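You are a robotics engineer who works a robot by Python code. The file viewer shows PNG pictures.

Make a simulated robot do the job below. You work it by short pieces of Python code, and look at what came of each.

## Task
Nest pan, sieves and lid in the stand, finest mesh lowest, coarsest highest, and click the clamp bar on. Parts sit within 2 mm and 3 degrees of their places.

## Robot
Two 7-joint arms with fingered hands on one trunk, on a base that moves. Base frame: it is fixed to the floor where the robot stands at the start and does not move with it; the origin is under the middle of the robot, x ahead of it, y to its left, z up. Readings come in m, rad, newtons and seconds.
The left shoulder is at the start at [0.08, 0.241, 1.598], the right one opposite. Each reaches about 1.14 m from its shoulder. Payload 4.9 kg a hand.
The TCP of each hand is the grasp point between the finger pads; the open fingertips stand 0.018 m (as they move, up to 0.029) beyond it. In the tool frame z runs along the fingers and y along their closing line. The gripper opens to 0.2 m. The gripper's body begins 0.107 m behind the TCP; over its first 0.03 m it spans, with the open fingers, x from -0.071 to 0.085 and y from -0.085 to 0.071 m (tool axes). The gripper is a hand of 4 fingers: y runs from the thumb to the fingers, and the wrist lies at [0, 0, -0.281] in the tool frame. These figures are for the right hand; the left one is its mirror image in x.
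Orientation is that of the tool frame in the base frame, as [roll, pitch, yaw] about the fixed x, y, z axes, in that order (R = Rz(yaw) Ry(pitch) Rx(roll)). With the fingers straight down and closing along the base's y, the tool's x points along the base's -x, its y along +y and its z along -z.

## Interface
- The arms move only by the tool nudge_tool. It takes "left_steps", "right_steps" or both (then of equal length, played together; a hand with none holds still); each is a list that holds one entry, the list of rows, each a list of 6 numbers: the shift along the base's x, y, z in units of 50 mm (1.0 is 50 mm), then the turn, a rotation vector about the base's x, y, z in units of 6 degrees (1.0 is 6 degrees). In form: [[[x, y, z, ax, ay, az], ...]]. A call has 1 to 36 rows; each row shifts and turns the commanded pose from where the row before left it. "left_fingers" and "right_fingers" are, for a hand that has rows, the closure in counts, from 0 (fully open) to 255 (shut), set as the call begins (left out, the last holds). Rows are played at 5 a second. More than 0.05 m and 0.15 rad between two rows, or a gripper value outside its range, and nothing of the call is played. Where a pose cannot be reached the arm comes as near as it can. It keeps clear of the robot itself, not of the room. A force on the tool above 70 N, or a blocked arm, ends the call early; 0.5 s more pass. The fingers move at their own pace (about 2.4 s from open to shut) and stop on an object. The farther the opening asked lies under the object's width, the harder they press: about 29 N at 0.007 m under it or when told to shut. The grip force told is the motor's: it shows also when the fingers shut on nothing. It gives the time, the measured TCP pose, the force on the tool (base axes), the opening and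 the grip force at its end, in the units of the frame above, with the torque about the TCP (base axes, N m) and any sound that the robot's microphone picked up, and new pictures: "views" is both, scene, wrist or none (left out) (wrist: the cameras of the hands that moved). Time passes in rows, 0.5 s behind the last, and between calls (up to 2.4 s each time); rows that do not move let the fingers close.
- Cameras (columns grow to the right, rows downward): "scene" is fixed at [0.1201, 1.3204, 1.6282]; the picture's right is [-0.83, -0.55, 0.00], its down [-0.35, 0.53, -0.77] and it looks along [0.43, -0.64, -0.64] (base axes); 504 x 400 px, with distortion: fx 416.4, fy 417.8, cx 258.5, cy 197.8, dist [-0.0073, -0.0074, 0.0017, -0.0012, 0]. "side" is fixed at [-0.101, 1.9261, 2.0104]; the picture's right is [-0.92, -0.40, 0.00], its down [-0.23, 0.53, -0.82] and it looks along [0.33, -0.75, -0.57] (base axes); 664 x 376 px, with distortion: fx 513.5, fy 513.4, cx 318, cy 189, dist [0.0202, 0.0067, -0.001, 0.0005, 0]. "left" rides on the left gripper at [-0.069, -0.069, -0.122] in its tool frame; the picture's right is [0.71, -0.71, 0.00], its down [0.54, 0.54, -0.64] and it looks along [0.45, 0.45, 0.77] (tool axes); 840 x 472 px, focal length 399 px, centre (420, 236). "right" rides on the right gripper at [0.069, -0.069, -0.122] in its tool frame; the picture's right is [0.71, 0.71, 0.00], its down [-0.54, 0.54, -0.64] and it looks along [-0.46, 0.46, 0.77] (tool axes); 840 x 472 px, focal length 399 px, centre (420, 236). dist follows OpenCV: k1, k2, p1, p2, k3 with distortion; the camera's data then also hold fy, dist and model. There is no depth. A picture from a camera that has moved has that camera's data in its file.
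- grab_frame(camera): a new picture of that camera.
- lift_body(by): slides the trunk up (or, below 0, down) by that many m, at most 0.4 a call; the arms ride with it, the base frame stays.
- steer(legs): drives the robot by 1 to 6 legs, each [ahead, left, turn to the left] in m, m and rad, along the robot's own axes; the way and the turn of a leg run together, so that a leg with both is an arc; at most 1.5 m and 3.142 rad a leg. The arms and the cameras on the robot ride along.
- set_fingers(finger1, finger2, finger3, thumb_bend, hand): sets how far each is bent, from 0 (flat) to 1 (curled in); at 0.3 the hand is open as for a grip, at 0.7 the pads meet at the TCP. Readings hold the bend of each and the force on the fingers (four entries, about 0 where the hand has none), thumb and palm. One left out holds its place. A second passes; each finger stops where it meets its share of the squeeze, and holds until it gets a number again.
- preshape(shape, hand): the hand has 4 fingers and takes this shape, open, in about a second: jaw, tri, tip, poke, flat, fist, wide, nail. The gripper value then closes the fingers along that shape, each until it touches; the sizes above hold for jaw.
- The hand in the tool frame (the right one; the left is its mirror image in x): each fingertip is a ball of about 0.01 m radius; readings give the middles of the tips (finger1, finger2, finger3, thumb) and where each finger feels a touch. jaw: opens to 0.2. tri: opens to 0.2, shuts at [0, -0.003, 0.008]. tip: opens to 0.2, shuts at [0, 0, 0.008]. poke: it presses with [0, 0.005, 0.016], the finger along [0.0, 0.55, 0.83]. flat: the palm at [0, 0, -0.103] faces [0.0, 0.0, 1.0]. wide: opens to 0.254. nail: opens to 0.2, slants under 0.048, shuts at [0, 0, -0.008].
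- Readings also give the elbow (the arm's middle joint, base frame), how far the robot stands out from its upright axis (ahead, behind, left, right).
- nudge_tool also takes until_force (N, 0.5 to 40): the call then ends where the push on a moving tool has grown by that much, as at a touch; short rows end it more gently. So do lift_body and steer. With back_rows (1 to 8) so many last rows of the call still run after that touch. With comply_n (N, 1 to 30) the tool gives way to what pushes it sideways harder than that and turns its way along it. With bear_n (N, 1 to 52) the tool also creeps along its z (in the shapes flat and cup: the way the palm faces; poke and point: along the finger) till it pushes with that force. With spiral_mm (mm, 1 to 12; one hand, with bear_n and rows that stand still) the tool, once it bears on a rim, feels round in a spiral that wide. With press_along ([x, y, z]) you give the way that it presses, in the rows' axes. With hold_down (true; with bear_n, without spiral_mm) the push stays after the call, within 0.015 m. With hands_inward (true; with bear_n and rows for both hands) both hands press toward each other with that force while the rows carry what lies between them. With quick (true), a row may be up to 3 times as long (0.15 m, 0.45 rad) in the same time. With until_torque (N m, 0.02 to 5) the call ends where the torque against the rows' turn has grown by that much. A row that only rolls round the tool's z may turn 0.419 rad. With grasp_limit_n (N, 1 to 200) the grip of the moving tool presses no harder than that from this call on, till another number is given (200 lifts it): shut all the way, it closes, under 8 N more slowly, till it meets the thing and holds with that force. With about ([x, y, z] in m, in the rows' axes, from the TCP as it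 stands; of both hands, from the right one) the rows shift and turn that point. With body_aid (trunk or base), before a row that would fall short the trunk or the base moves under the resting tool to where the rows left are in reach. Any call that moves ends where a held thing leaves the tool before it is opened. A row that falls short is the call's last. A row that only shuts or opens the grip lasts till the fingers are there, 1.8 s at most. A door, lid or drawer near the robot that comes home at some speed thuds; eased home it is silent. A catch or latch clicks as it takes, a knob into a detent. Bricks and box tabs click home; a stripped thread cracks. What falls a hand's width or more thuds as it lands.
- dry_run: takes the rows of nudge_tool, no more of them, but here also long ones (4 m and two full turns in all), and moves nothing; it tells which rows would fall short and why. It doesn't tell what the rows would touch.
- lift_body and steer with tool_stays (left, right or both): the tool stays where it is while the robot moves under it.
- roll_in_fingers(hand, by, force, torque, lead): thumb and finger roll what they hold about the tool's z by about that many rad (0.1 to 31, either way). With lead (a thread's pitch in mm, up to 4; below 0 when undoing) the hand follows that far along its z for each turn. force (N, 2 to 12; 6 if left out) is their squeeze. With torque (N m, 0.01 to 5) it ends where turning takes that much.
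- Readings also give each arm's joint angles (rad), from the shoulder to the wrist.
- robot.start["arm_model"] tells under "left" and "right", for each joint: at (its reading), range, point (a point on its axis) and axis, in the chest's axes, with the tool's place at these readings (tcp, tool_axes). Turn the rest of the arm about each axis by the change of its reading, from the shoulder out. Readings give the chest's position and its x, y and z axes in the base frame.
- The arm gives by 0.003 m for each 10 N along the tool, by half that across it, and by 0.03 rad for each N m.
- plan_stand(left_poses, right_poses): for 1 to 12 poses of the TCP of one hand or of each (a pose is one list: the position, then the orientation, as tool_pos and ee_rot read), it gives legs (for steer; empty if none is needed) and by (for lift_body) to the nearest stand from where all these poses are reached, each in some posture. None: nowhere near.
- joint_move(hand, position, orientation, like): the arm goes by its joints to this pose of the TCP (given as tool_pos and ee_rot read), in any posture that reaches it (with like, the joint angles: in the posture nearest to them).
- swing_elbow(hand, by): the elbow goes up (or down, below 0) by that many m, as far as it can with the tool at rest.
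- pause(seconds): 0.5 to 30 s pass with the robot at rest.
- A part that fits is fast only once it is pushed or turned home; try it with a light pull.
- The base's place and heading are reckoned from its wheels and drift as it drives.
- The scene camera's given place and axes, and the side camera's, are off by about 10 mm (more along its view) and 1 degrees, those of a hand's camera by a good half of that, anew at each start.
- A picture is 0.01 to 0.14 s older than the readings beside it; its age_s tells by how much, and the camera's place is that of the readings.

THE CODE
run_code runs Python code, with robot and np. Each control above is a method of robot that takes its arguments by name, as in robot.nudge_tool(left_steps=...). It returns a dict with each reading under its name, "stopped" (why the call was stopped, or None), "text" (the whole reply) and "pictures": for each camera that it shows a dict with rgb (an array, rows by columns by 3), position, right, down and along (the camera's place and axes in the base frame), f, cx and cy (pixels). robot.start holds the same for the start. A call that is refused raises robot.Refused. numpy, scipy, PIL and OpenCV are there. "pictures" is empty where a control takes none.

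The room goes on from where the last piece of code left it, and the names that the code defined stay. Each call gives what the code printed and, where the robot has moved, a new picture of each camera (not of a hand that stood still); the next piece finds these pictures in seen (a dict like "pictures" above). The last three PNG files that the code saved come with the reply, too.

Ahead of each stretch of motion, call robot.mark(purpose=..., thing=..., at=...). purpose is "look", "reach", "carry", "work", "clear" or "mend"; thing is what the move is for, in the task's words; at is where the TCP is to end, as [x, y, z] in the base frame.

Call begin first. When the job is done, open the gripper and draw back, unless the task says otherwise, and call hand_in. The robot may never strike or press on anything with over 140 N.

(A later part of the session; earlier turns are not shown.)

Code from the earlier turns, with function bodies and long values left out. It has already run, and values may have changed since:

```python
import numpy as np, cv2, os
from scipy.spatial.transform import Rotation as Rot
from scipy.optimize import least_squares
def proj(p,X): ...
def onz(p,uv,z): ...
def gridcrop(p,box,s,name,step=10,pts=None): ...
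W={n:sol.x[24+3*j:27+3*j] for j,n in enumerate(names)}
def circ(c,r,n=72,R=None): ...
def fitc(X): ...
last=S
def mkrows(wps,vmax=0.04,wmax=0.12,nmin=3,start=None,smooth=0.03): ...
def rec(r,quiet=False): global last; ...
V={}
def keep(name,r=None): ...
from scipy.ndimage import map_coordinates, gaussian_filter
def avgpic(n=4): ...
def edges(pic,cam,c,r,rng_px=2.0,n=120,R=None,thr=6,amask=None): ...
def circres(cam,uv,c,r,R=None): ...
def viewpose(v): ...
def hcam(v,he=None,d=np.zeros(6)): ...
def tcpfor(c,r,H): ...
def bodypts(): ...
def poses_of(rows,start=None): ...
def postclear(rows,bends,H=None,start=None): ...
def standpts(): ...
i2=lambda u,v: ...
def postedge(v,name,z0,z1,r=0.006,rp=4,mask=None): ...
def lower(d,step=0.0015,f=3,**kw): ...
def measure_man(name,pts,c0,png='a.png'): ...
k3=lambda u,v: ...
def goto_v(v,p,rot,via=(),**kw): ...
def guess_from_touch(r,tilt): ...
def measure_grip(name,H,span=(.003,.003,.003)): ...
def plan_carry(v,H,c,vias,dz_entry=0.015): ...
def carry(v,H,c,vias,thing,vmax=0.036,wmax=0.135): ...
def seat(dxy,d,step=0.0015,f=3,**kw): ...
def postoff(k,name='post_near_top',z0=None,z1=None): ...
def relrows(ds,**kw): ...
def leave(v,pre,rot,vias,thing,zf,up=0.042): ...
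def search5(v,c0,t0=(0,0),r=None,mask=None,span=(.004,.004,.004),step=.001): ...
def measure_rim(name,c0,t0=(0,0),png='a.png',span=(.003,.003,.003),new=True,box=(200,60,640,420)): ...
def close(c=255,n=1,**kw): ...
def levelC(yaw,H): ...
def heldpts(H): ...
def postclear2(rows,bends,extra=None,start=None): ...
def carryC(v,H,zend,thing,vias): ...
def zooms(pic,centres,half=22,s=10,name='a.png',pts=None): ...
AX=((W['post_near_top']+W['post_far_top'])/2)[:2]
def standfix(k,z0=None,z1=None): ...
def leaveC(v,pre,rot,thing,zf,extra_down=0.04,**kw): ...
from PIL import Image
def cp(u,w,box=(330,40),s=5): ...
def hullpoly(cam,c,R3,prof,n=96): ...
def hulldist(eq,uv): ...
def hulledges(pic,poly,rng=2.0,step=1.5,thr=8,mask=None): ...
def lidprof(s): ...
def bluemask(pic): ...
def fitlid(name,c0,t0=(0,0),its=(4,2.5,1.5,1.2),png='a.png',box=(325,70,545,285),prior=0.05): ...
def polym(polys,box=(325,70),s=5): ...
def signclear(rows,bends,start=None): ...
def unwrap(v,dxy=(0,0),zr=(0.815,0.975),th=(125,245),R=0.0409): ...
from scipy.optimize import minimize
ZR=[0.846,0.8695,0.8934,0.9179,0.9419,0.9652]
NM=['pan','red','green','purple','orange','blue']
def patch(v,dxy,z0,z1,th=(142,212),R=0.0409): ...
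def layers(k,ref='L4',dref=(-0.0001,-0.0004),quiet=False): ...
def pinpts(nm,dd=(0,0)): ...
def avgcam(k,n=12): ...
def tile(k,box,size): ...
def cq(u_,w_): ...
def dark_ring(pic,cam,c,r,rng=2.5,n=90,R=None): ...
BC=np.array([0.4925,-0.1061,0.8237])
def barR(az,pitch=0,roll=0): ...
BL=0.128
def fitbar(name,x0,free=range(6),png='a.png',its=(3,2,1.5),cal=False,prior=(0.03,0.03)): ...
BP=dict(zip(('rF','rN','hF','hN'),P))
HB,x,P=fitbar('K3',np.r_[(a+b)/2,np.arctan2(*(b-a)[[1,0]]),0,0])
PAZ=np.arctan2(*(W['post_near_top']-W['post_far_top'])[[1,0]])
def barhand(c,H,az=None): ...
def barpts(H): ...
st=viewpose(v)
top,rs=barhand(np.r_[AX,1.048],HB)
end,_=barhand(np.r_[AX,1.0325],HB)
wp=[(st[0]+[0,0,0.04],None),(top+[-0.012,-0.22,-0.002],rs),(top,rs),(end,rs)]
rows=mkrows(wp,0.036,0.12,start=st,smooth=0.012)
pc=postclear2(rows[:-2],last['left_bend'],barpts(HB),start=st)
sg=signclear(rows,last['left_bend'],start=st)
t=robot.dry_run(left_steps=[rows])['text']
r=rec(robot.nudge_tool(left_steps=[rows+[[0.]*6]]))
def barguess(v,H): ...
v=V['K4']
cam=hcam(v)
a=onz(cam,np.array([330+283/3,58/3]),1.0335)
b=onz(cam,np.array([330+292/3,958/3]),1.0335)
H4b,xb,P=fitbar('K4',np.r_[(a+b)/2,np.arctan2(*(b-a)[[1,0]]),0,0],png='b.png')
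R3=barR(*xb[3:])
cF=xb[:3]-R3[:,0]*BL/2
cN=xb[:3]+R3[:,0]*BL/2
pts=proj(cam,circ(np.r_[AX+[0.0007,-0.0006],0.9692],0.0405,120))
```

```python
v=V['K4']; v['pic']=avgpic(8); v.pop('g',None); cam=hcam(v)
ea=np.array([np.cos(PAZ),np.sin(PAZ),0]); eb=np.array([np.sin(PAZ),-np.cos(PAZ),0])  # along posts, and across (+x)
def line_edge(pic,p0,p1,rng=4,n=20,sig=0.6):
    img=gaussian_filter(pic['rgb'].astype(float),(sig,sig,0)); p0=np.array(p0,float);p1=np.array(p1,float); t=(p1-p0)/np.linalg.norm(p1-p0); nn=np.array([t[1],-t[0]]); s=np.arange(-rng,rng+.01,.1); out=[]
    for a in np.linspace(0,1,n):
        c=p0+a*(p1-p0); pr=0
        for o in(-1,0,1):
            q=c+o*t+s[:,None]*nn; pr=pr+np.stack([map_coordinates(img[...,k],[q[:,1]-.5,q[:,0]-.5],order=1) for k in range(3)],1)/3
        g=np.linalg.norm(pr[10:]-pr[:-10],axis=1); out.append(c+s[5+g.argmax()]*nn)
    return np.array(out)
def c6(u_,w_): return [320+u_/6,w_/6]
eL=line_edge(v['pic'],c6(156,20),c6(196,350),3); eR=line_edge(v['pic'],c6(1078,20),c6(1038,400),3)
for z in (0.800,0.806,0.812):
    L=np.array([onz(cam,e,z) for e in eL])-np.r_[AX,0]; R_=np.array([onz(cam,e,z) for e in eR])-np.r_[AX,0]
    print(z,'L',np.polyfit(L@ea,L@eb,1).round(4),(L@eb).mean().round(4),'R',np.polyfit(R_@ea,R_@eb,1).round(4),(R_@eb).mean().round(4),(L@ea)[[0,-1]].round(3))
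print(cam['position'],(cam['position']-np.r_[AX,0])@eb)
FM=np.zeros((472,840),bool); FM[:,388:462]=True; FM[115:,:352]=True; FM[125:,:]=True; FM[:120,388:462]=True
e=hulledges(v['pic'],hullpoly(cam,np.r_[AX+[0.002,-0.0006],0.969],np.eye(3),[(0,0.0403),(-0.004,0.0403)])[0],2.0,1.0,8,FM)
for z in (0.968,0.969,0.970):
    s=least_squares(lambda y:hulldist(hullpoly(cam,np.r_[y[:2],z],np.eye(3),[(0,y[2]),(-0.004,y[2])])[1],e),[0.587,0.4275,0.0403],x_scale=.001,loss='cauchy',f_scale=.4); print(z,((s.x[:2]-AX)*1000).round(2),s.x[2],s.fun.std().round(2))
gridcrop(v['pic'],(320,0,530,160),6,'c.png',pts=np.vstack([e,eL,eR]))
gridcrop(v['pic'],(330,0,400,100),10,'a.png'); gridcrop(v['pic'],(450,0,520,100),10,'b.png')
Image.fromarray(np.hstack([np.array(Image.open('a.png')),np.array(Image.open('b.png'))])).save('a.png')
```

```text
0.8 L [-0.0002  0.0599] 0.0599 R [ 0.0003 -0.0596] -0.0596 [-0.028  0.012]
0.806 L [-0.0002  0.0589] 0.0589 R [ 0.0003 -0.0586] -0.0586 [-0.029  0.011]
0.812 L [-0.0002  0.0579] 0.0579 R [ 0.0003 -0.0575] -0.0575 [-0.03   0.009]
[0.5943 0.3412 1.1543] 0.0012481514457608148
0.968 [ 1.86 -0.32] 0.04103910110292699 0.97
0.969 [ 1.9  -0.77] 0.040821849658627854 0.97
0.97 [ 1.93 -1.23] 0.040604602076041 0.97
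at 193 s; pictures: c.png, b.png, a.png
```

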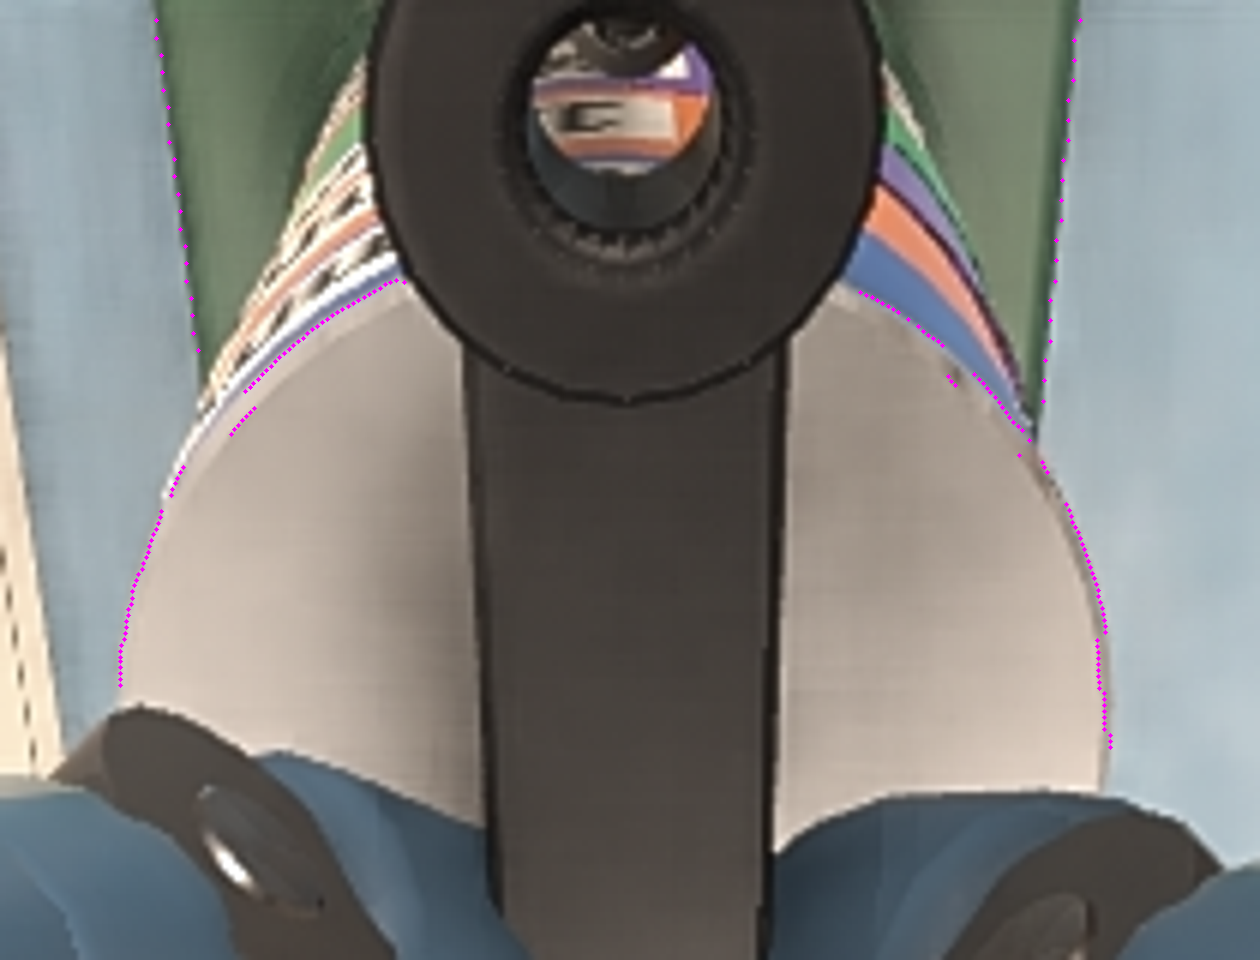

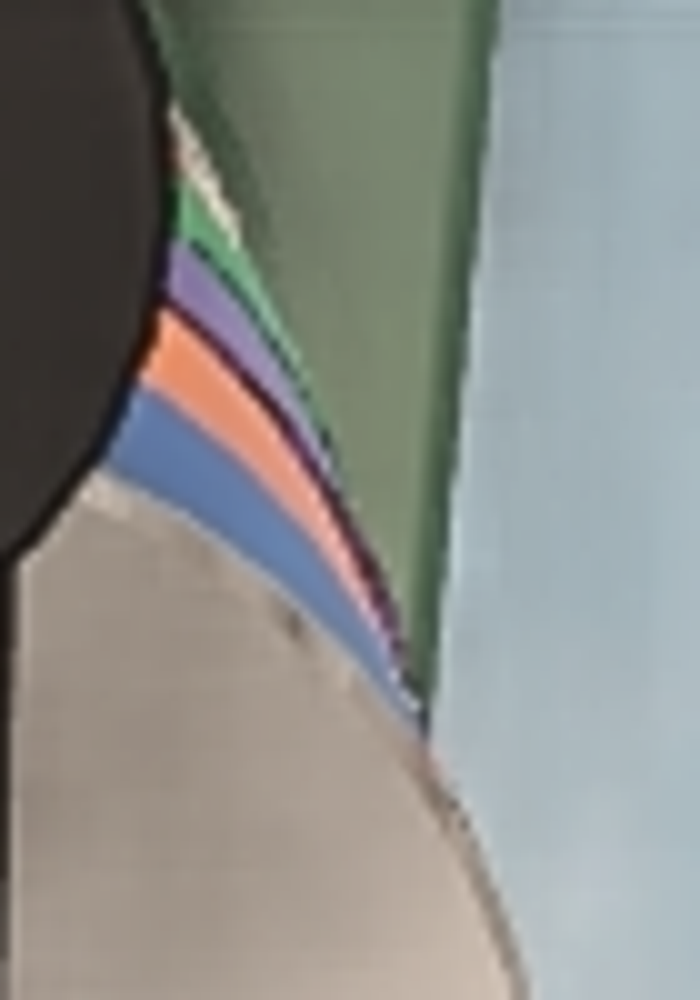

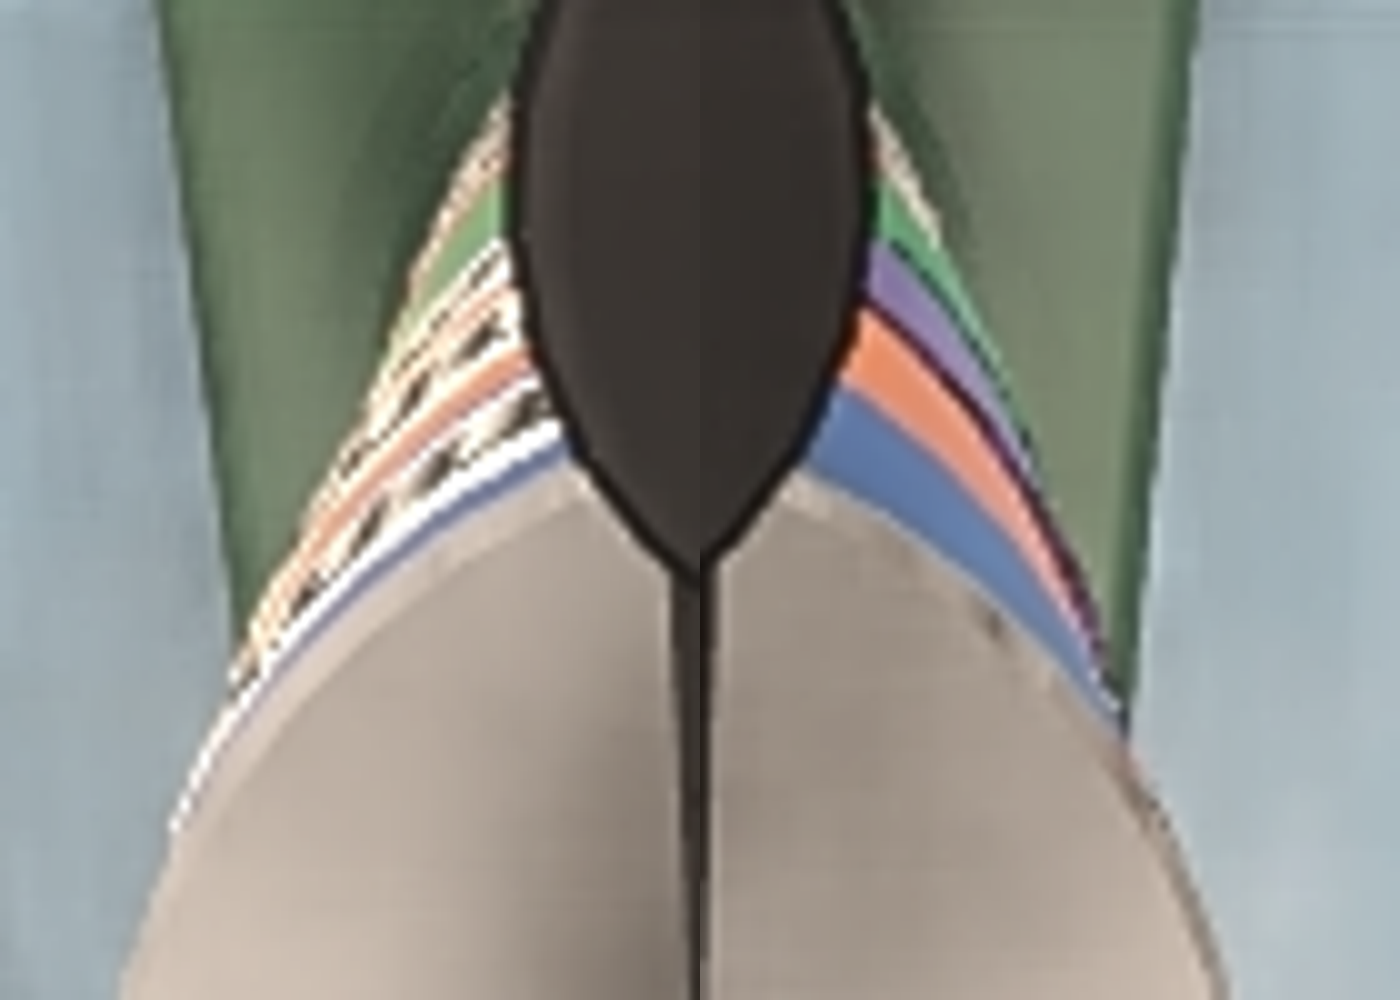

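```python
def layer_sil(k,R=0.041,show=None):
    v=V[k]; cam=hcam(v); img=gaussian_filter(v['pic']['rgb'].astype(float),(0.5,0.5,0)); C=cam['position']; res={}; P=[]
    for nm,z in zip(NM,ZR):
        o={}
        for sgn in (1,-1):
            D=C[:2]-AX; dist=np.linalg.norm(D); a=np.arctan2(D[1],D[0])+sgn*np.arccos(R/dist); n=np.r_[np.cos(a),np.sin(a),0]
            s=np.arange(-0.006,0.006,0.00005); pr=0
            for zz in np.arange(z-0.017,z-0.006,0.002):
                uv=proj(cam,np.r_[AX,zz]+np.outer(R+s,n)); pr=pr+np.stack([map_coordinates(img[...,c],[uv[:,1]-.5,uv[:,0]-.5],order=1,mode='nearest') for c in range(3)],1)/6
            # outermost strong edge
            g=np.linalg.norm(pr[12:]-pr[:-12],axis=1); pk=[j for j in range(1,len(g)-1) if g[j]>=g[j-1] and g[j]>g[j+1] and g[j]>max(12,0.3*g.max())]
            if pk:
                off=s[6+pk[-1]]; o[sgn]=(off,n); P.append(proj(cam,np.r_[AX,z-0.012]+(R+off)*n)[0])
        if len(o)==2: print(nm,'left',round(o[1][0]*1000,2),'right',round(o[-1][0]*1000,2),'-> across mm',round((o[1][0]-o[-1][0])/((o[1][1]-o[-1][1])@eb)*1000,2))
    return np.array(P)
P_=layer_sil('K4'); gridcrop(V['K4']['pic'],(330,0,520,110),7,'a.png',pts=P_)
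p,r=viewpose(V['K4']); tips=p+r.apply(np.array(last['left_fingertips'])); print(((tips-p)@eb).round(4),((tips-p)@ea).round(4),(tips-p)[:,2].round(4))
```

```text
pan left 1.2 right 0.4 -> across mm 0.45
red left 0.9 right 0.3 -> across mm 0.34
green left 1.25 right -0.5 -> across mm 0.99
purple left 1.8 right -0.5 -> across mm 1.3
orange left 3.35 right 1.6 -> across mm 0.99
blue left 2.55 right -1.3 -> across mm 2.18
[ 0.0132  0.0133 -0.0124 -0.0127] [-0.011   0.01    0.0103 -0.0131] [-0.0049 -0.005  -0.0066 -0.0055]
at 193 s; pictures: a.png
```

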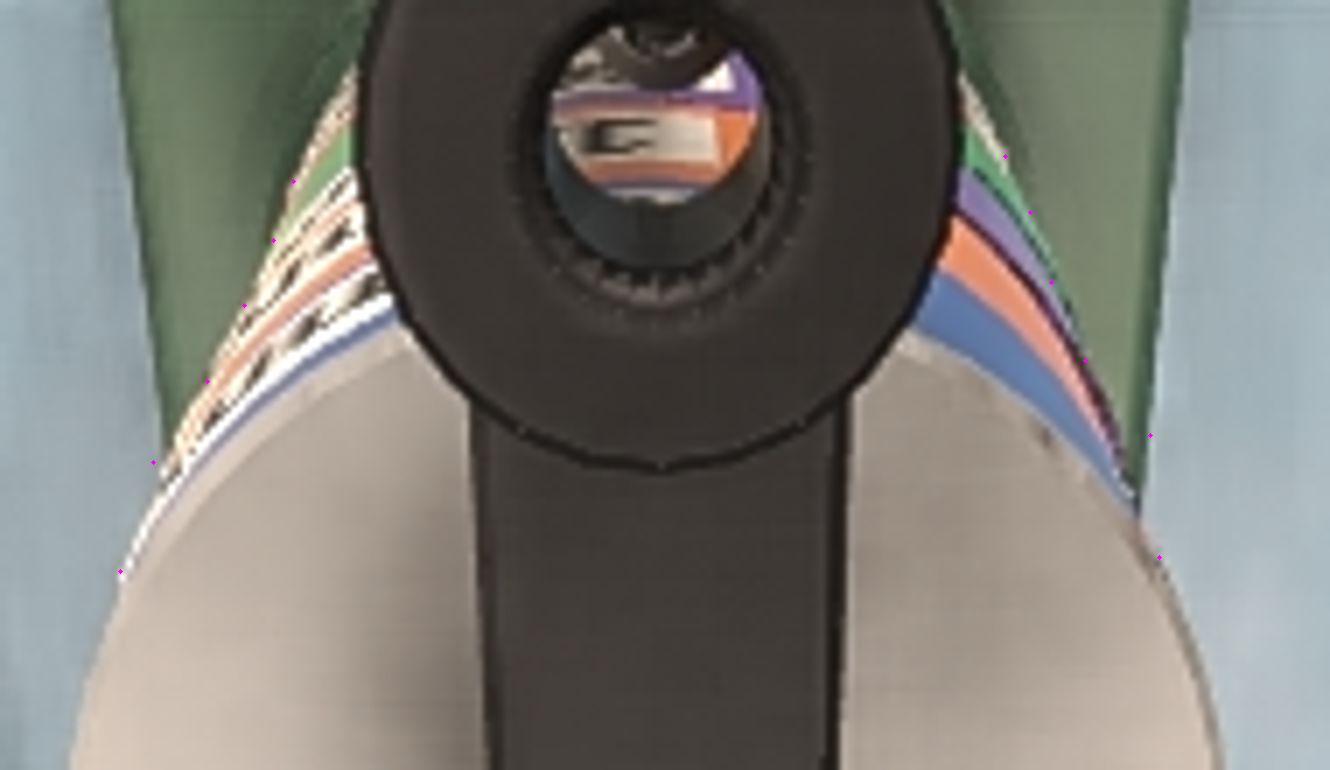

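```python
v=V['K4']; st=viewpose(v); rs=barhand(np.r_[AX,1.0],H4b)[1]
def sp(a,b,z): return np.r_[AX,z]+a*ea+b*eb
wp=[(sp(0.0014,0.039,st[0][2]),rs),(sp(0.0014,0.039,0.990),rs),(sp(0.0014,0.0345,0.990),rs)]
rows=mkrows(wp[:2],0.012,0.12,start=st,smooth=0.010)+[list(-eb*0.0015/0.05)+[0,0,0]]*3
rows=[[float(a) for a in r_] for r_ in rows]
print(len(rows),postclear2(rows,last['left_bend'],barpts(H4b),start=st),signclear(rows,last['left_bend'],start=st))
t=robot.dry_run(left_steps=[rows])['text']; print(t)
assert 'every row is in reach' in t
robot.mark(purpose="mend",thing="lid",at=[float(a) for a in sp(0.0014,0.030,0.990)])
r=rec(robot.nudge_tool(left_steps=[rows],until_force=3)); print(r.get('left_touch'))
v=keep('K5'); v['pic']=avgpic(6); p,r_=viewpose(v); print((p-np.r_[AX,0])@ea,(p-np.r_[AX,0])@eb,p[2])
cam=hcam(v); gridcrop(v['pic'],(380,0,640,200),5,'a.png',pts=proj(cam,circ(sp(-0.0005,0.0018,0.9652),0.041,120)))
```

```text
13 (0.0044, 'post_far_top', array([0.59 , 0.43 , 1.035]), array([-0.042, -0.054,  0.016,  0.   ])) (np.float64(0.1133), array([0.624, 0.433, 0.99 ]), array([ 0.   ,  0.059, -0.045,  0.015]))
every row is in reach
left fingertips at the last pose, as now bent (base frame): [[0.634, 0.421, 0.985], [0.632, 0.442, 0.985], [0.606, 0.44, 0.985], [0.608, 0.418, 0.984]]
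stopped: None t 197.3
  tool_pos [0.6203, 0.4318, 0.9904]
  ee_rot [-3.116, 0.007, 2.424]
  ft_force [0.6, 0.5, -0.6]
  ft_torque [0.01, 0.0, 0.02]
  opening 0.0252
  grip_force 14.7
  bend [0.68, 0.69, 0.69, 0.65]
  finger forces [14.7, 13.8, 13.4, 0.1, 15.2, 0.1]
  fingertips [[-0.017, 0.0021, 0.0051], [-0.0018, 0.0166, 0.0049], [0.0161, -0.0019, 0.0064], [-0.0008, -0.0182, 0.0056]]
  joint angles [-0.538, 1.189, 1.77, 1.726, -1.159, -1.473, -0.4]
  ["left joints allow a turn about the tool's z of: [2.967, -3.491]"]
[[-0.0152, -0.0001, 0.0049], [0.0008, 0.0137, 0.0049], [0.0128, 0.0032, 0.0052], [-0.0048, -0.0119, 0.0055]]
0.0012667245986409835 0.03464801443313179 0.9901944209404583
at 197 s; pictures: scene, left, side, a.png
```

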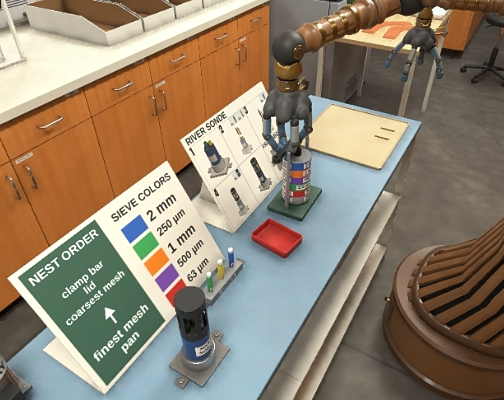

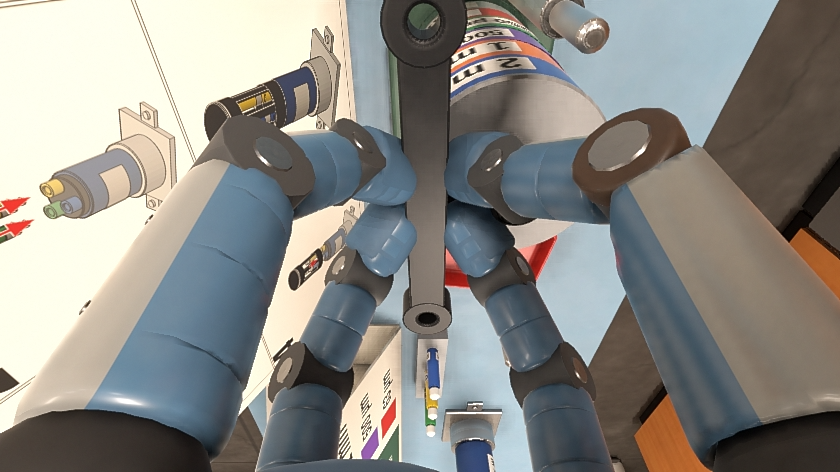

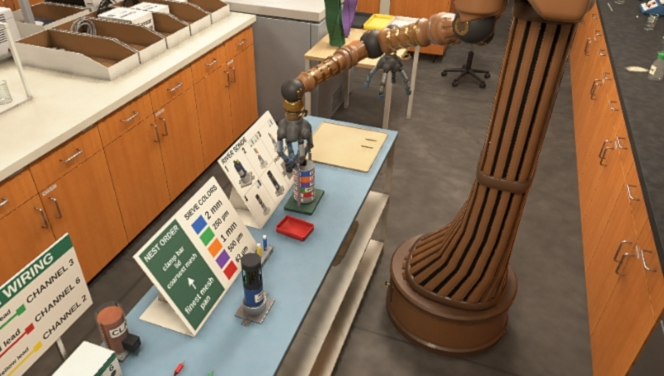

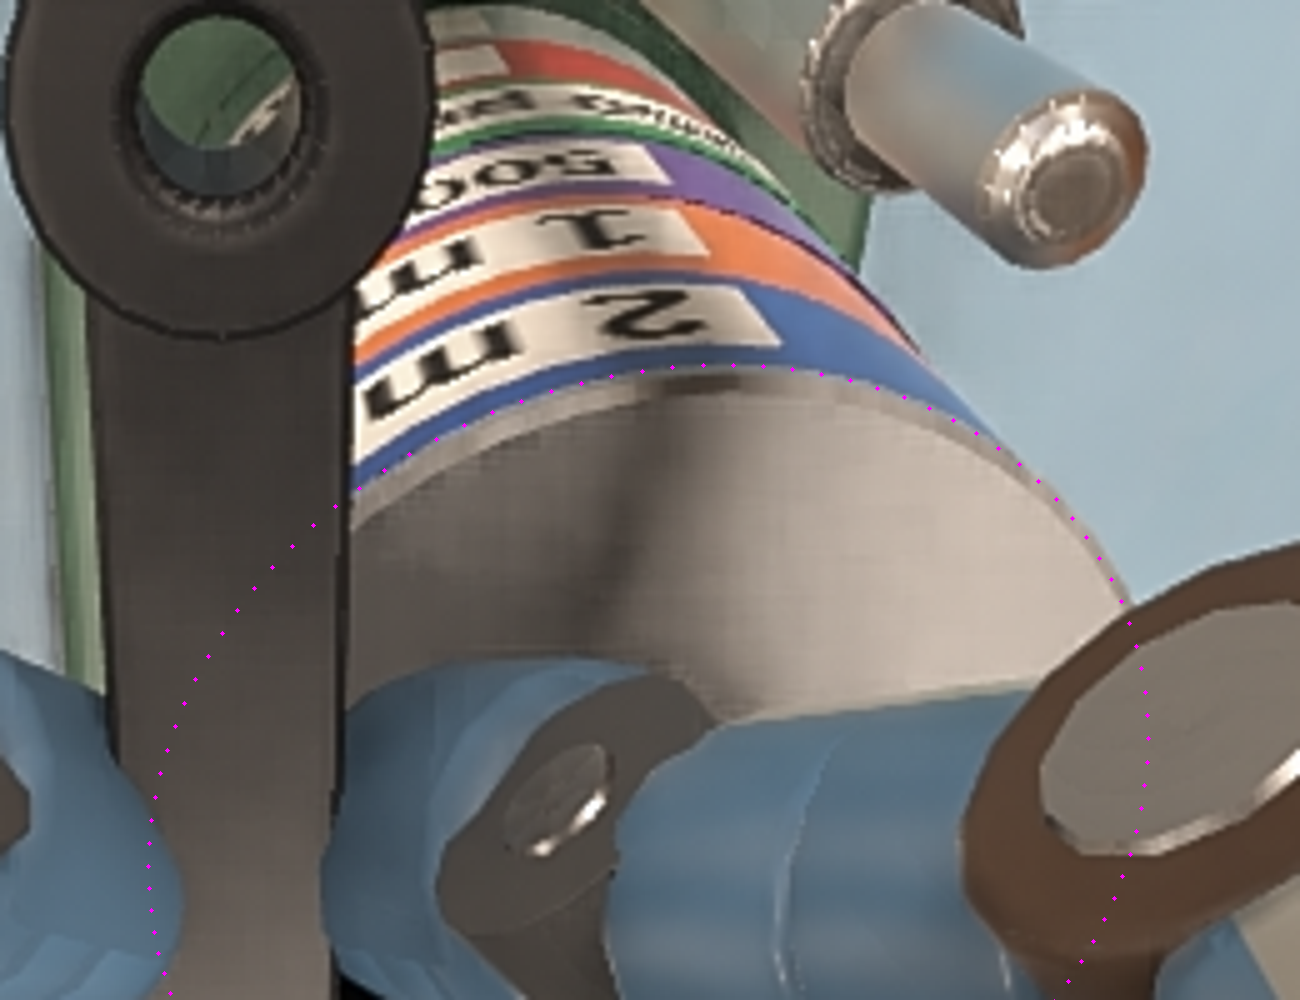

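```python
def patch3(v,X):
    uv=proj(hcam(v),X)
    if 'g' not in v: v['g']=gaussian_filter(v['pic']['rgb'].astype(float),(0.6,0.6,0))
    P=np.stack([map_coordinates(v['g'][...,k],[uv[:,1]-.5,uv[:,0]-.5],order=1,mode='nearest') for k in range(3)],1); P=P-P.mean(0); return P/np.linalg.norm(P)
def cylpts(z0,z1,th,R=0.041,c=AX):
    T,Z=np.meshgrid(np.radians(np.arange(th[0],th[1],0.6)),np.arange(z0,z1,0.0005)); return np.stack([c[0]+R*np.cos(T),c[1]+R*np.sin(T),Z],-1).reshape(-1,3)
def shift_of(k,ref,X,rng=4):
    A=patch3(V[ref],X); f=lambda y:-(A*patch3(V[k],X+(y[0]*eb+y[1]*ea)/1000)).sum()
    g=min((f([a,b]),a,b) for a in np.arange(-rng,rng+.1,0.5) for b in np.arange(-2,2.1,0.5))
    s=minimize(f,g[1:],method='Nelder-Mead',options=dict(xatol=0.02,fatol=1e-5,initial_simplex=np.array(g[1:])+[[0,0],[.3,0],[0,.3]])); return np.r_[s.x,-s.fun]
gx,gy=np.meshgrid(np.arange(-.004,.0041,.0003),np.arange(-.004,.0041,.0003)); m_=gx**2+gy**2<.0048**2
PINX=np.c_[W['post_far_top'][0]+gx[m_],W['post_far_top'][1]+gy[m_],np.full(m_.sum(),1.0123)]
LIDX=np.vstack([np.c_[AX[0]+0.0018+rr*np.cos(np.radians(np.arange(205,310,0.7))),AX[1]-0.0004+rr*np.sin(np.radians(np.arange(205,310,0.7))),np.full(150,0.9665)] for rr in np.arange(0.037,0.0426,0.0004)])
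def lidarc(k,g0):
    v=V[k]; cam=hcam(v); y=np.array(g0)/1000; m=np.ones((472,840),bool); m[20:112,456:640]=False
    prof=[(0,0.040),(-0.001,0.041),(-0.004,0.041)]
    for rp in(2,1.3,1.2):
        e=hulledges(v['pic'],hullpoly(cam,sp(y[1],y[0],0.9692),np.eye(3),prof)[0],rp,1.0,10,m)
        s=least_squares(lambda q:hulldist(hullpoly(cam,sp(q[1],q[0],0.9692),np.eye(3),prof)[1],e),y,x_scale=.001,loss='cauchy',f_scale=.3); y=s.x
    return y*1000,e,s.fun.std()
def track(k,g0,ref='K5'):
    pin=shift_of(k,ref,PINX); print('pin',pin.round(2))
    for nm,z in zip(NM,ZR): print(nm,shift_of(k,ref,cylpts(z-(0.016 if nm=='pan' else 0.0215),z-0.006,(255,305))).round(2),end='; ')
    y,e,sd=lidarc(k,g0); print('\nlid across/along',y.round(2),len(e),round(sd,2)); gridcrop(V[k]['pic'],(380,0,640,200),5,'a.png',pts=e)
print(lidarc('K5',(1.8,-0.5))[::2])
relrows([tuple(-eb*0.0012)]*3,until_force=3)
v=keep('K6'); v['pic']=avgpic(6); p,r_=viewpose(v); print((p-np.r_[AX,0])@ea,(p-np.r_[AX,0])@eb,p[2])
track('K6',(1.0,-0.5))
```

```text
(array([ 1.4527, -0.5435]), np.float64(0.22328001021212088))
stopped: None t 198.4
  tool_pos [0.6161, 0.4302, 0.9905]
  ee_rot [-3.116, 0.007, 2.424]
  ft_force [0.1, -0.3, -0.2]
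  ft_torque [-0.04, 0.0, 0.0]
  opening 0.0248
  grip_force 14.2
  bend [0.68, 0.69, 0.69, 0.65]
  finger forces [14.7, 13.9, 13.3, 0.0, 15.6, 0.0]
  fingertips [[-0.017, 0.0021, 0.0051], [-0.0018, 0.0166, 0.0049], [0.0161, -0.0019, 0.0064], [-0.0008, -0.0182, 0.0056]]
  joint angles [-0.543, 1.187, 1.773, 1.737, -1.155, -1.475, -0.407]
  ["left joints allow a turn about the tool's z of: [2.967, -3.491]"]
  touch [[-0.0153, 0.0002, 0.0054], [0.0008, 0.0141, 0.0048], [0.0126, 0.0026, 0.0058], [-0.0043, -0.0125, 0.0058]]
0.000886730613128277 0.03069299677981656 0.9901899230459641
pin [ 0.11 -0.36  0.98]
pan [-3.96  0.35  0.95]; red [-3.76  0.19  0.84]; green [ 0.04 -0.53  0.77]; purple [-2.44  1.57  0.65]; orange [-0.46 -0.39  0.96]; blue [-0.34 -0.37  0.99]; 
lid across/along [ 0.27 -0.45] 149 0.23
at 198 s; pictures: scene, left, side, a.png
```

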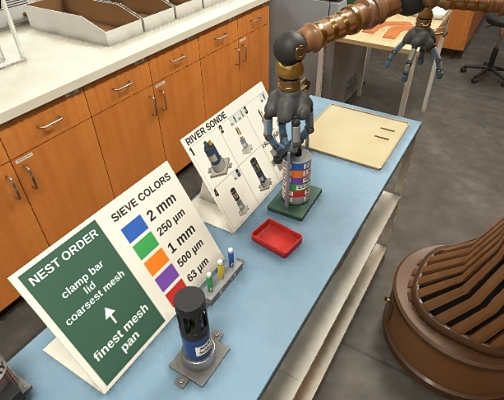

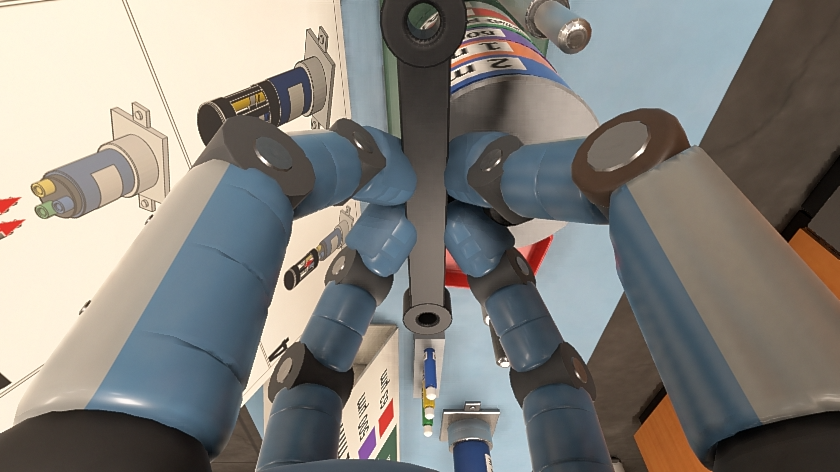

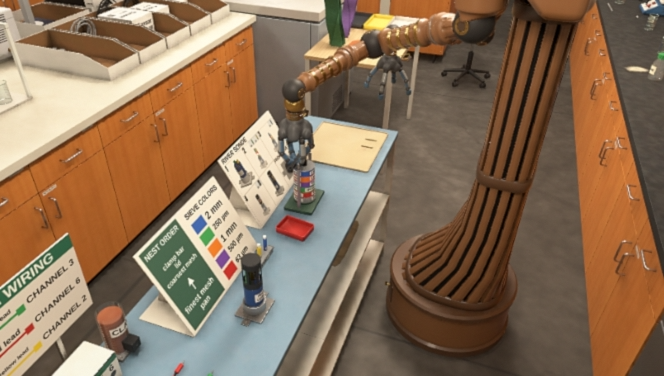

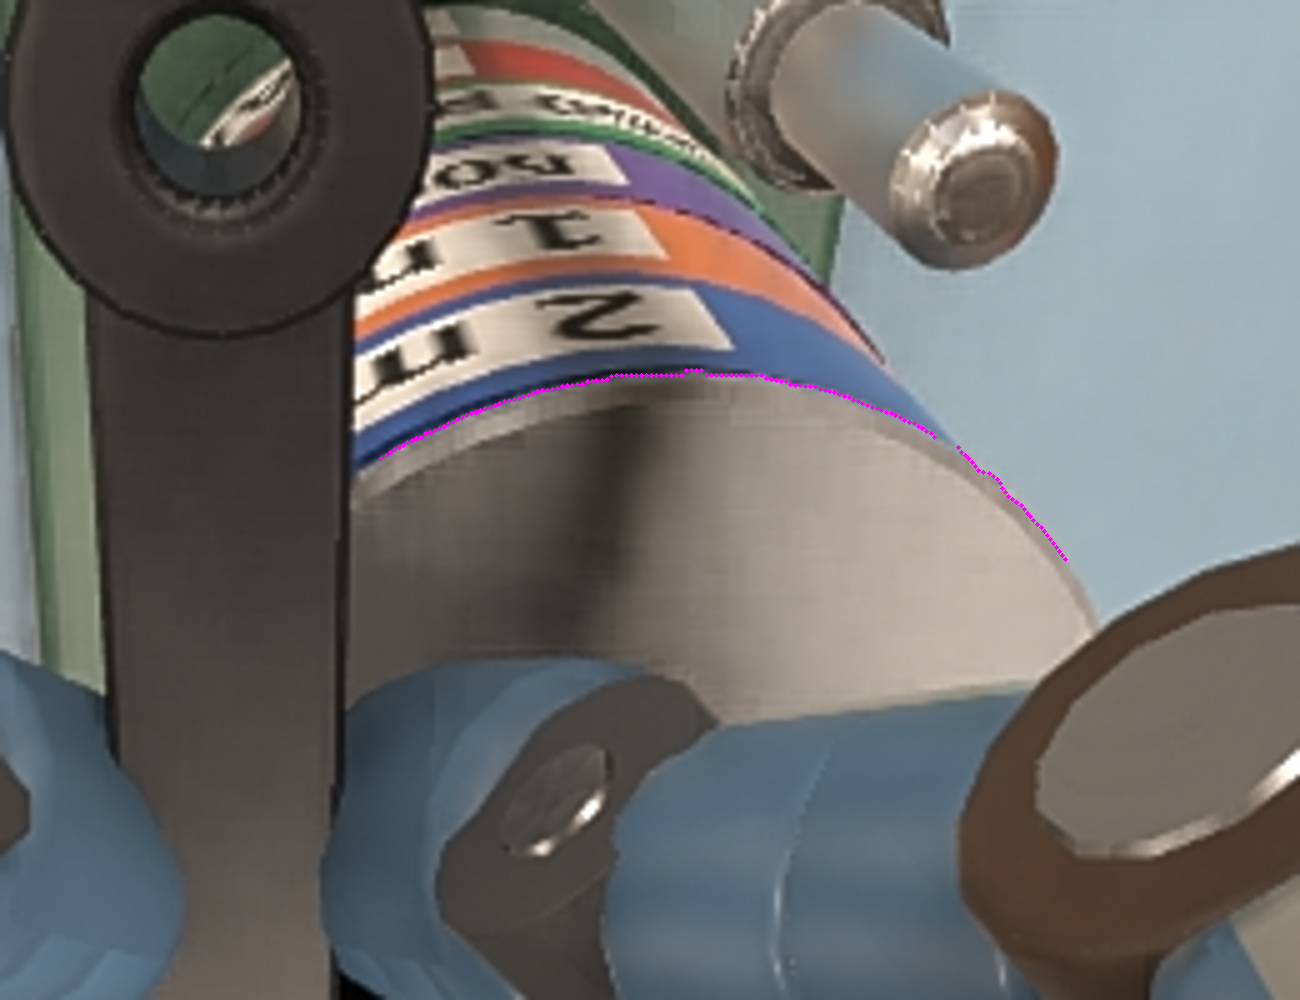

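```python
def track(k,g0,ref='K5'):
    pin=shift_of(k,ref,PINX); print('pin',pin.round(2))
    for nm,z in zip(NM,ZR): print(nm,shift_of(k,ref,cylpts(z-(0.016 if nm=='pan' else 0.0215),z-0.006,(245,283) if z<0.92 else (250,295)),rng=2.5).round(2),end='; ')
    y,e,sd=lidarc(k,g0); print('\nlid across/along',y.round(2),len(e),round(sd,2)); gridcrop(V[k]['pic'],(380,0,640,200),5,'a.png',pts=e)
track('K6',(0.3,-0.5))
relrows([tuple(-eb*0.00055)]*2,until_force=3)
v=keep('K7'); v['pic']=avgpic(6); p,r_=viewpose(v); print((p-np.r_[AX,0])@ea,(p-np.r_[AX,0])@eb,p[2])
track('K7',(-0.6,-0.5))
```

```text
pin [ 0.11 -0.36  0.98]
pan [ 5.3  -2.45  0.9 ]; red [-0.58 -0.32  0.95]; green [ 0.18 -0.56  0.96]; purple [-0.06 -0.5   0.97]; orange [-0.39 -0.38  0.99]; blue [-0.35 -0.37  0.98]; 
lid across/along [ 0.27 -0.45] 149 0.23
stopped: None t 199.3
  tool_pos [0.6153, 0.4309, 0.9906]
  ee_rot [-3.116, 0.007, 2.424]
  ft_force [0.8, 0.0, -0.9]
  ft_torque [0.0, 0.01, -0.02]
  opening 0.0252
  grip_force 13.9
  bend [0.68, 0.69, 0.69, 0.65]
  finger forces [14.8, 13.7, 13.3, 0.0, 15.8, 0.1]
  fingertips [[-0.017, 0.0021, 0.0051], [-0.0018, 0.0166, 0.0049], [0.0161, -0.0019, 0.0064], [-0.0008, -0.0182, 0.0056]]
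  joint angles [-0.543, 1.187, 1.773, 1.738, -1.155, -1.475, -0.407]
  ["left joints allow a turn about the tool's z of: [2.967, -3.491]"]
  touch [[-0.0145, 0.0004, 0.0051], [-0.0001, 0.014, 0.0045], [0.0115, 0.0029, 0.005], [-0.0045, -0.0126, 0.0056]]
0.000581241375812966 0.02967836829643397 0.9905850697675591
pin [-0.48 -0.7   0.98]
pan [-0.9  -0.63  0.9 ]; red [-1.39 -0.46  0.9 ]; green [-0.58 -0.71  0.98]; purple [-0.76 -0.67  0.98]; orange [-1.38 -0.48  0.97]; blue [-1.35 -0.47  0.96]; 
lid across/along [-0.83 -0.54] 148 0.21
at 199 s; pictures: scene, side, a.png
```

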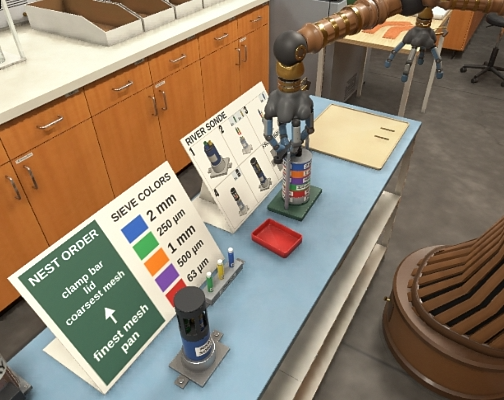

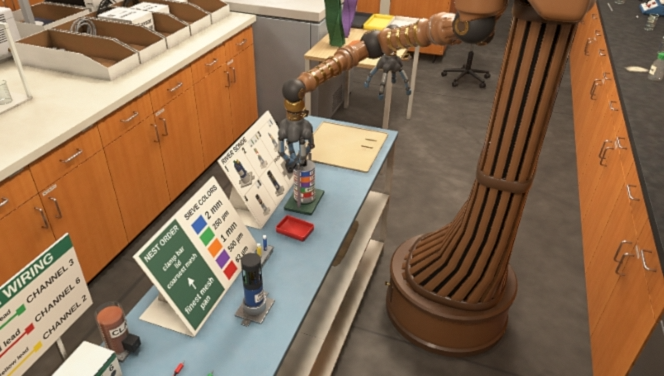

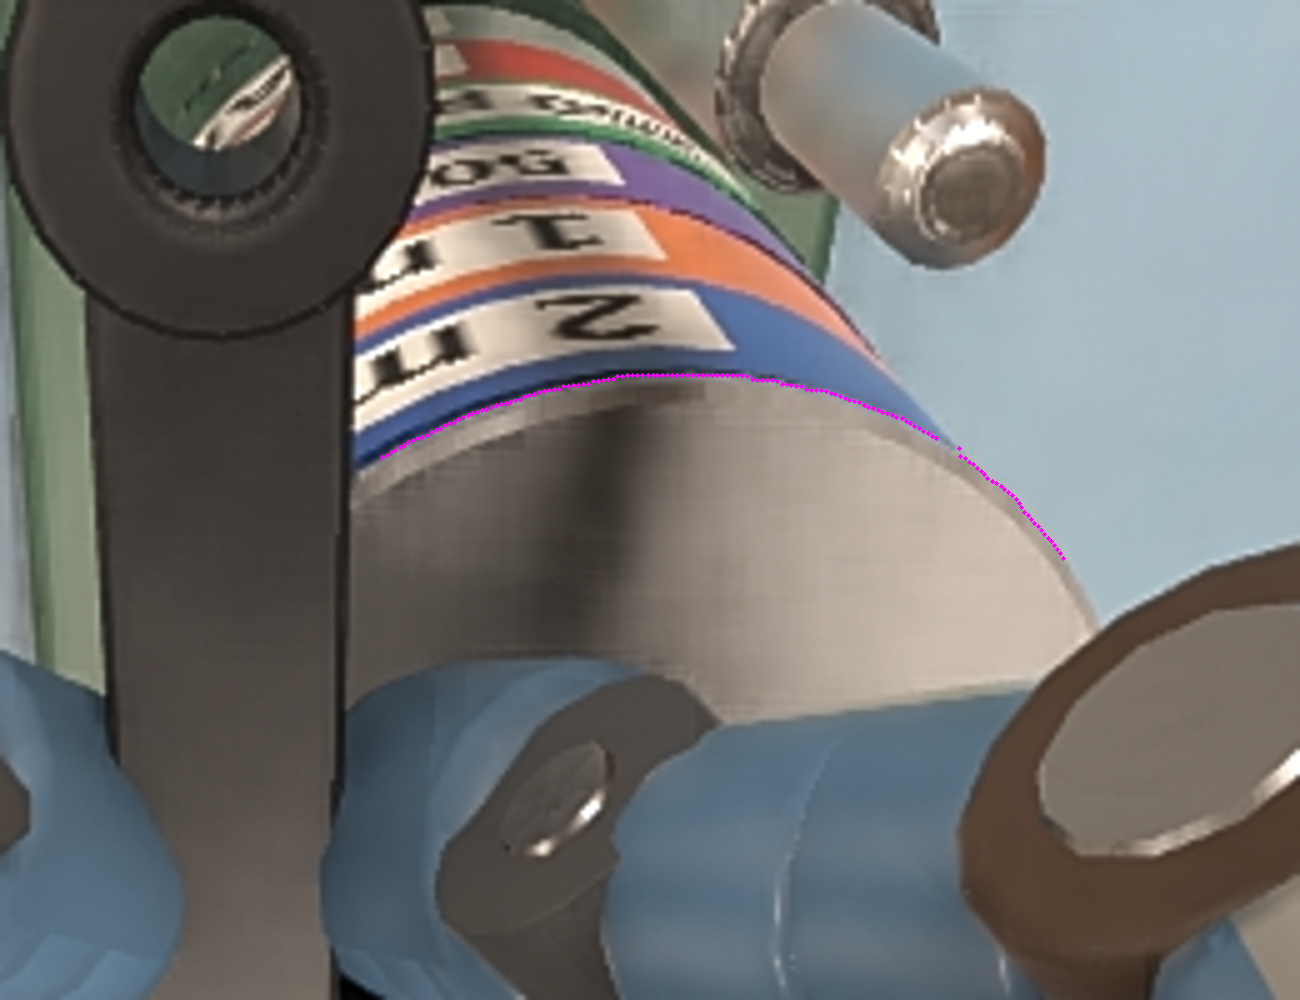

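```python
v=V['K7']; cam=hcam(v)
H7b,xb,P=fitbar('K7',barguess(v,H4b),png=None)
pprof=[(0,0.0022),(-0.002,0.004),(-0.018,0.004)]
y=W['post_far_top'].copy(); m=np.ones((472,840),bool); m[12:70,545:620]=False
for rp in(4,2,1.3):
    e=hulledges(v['pic'],hullpoly(cam,y,np.eye(3),pprof)[0],rp,1.0,10,m)
    s=least_squares(lambda q:hulldist(hullpoly(cam,np.r_[q,1.0133],np.eye(3),pprof)[1],e),y[:2],x_scale=.001,loss='cauchy',f_scale=.3); y[:2]=s.x
dpin=y-W['post_far_top']; print('pin shift',dpin@eb,dpin@ea,s.fun.std())
st=viewpose(v); end,rs=barhand(np.r_[AX,1.0305]+dpin*0.7,H7b)
p0=st[0]-eb*0.0006
wp=[(p0+eb*0.005,None),(np.r_[(p0+eb*0.005)[:2],end[2]+0.003],rs),(end+[0,0,0.003],rs),(end,rs)]
rows=[list(-eb*0.0006/0.05)+[0,0,0],[0]*6,[0]*6,list(eb*0.003/0.05)+[0,0,0]]+mkrows(wp,0.012,0.12,start=(p0+eb*0.003,st[1]),smooth=0.006)
rows=[[float(a) for a in r_] for r_ in rows]
print(len(rows),[round(float(postclear2(rows[:i],last['left_bend'],barpts(H7b),start=st)[0]),4) for i in range(5,len(rows)+1)])
r=rec(robot.nudge_tool(left_steps=[rows+[[0.]*6]])); print(r.get('left_touch'))
v=keep('K8'); v['pic']=avgpic(6); cam=hcam(v)
H8b,xb,P=fitbar('K8',barguess(v,H7b),png=None)
R3=barR(*xb[3:]); cF=xb[:3]-R3[:,0]*BL/2; cN=xb[:3]+R3[:,0]*BL/2
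for c,k in((cF,'post_far_top'),(cN,'post_near_top')):
    b=c-R3[:,2]*.012-W[k]; print(k,'across/along/up mm',(np.r_[b@eb,b@ea,b[2]]*1000).round(2))
pts=np.vstack([proj(cam,circ(np.r_[W['post_far_top'][:2],1.0133],0.0022,16)),proj(cam,circ(np.r_[W['post_far_top'][:2],1.0113],0.004,32))])
gridcrop(v['pic'],(385,0,465,70),12,'a.png',pts=pts)
gridcrop(v['pic'],(320,0,530,160),6,'c.png',pts=proj(cam,circ(np.r_[AX,0.9682],0.041,120)))
```

```text
K7 bar [0.6168 0.4316 0.9884] az/pitch/roll [95.51 -0.43  0.3 ] [76, 78, 36, 48] 0.38 in tool [-0.0012  0.0016  0.0021] [ 0.7263  0.6872 -0.0143] 
pin shift -0.0011290343224036328 -0.0004688210641814055 0.597245043552136
14 [0.009, 0.009, 0.009, 0.009, 0.009, 0.009, 0.0056, 0.0055, 0.0048, 0.0025]
stopped: None t 202.8
  tool_pos [0.5831, 0.4255, 1.0324]
  ee_rot [-3.125, 0.01, 2.415]
  ft_force [-0.8, -0.6, 0.1]
  ft_torque [-0.01, 0.01, 0.01]
  opening 0.0251
  grip_force 13.8
  bend [0.68, 0.69, 0.69, 0.65]
  finger forces [14.8, 13.8, 13.4, 0.0, 15.2, 0.0]
  fingertips [[-0.017, 0.0021, 0.0051], [-0.0018, 0.0166, 0.0049], [0.0161, -0.0019, 0.0064], [-0.0008, -0.0182, 0.0056]]
  joint angles [-0.593, 1.22, 1.752, 1.892, -1.178, -1.538, -0.497]
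  ["left joints allow a turn about the tool's z of: [2.793, -3.491]"]
[[-0.0152, 0.0, 0.0048], [0.0005, 0.0139, 0.0045], [0.0124, 0.0029, 0.005], [-0.0051, -0.011, 0.0062]]
K8 bar [0.585  0.427  1.0298] az/pitch/roll [94.92 -0.09 -0.67] [76, 75, 36, 48] 0.39 in tool [-0.0011  0.0017  0.0024] [ 0.726   0.6875 -0.0162] 
post_far_top across/along/up mm [-0.47 -0.66  4.65]
post_near_top across/along/up mm [-0.19 -1.16  4.45]
at 203 s; pictures: scene, left, side, a.png, c.png
```

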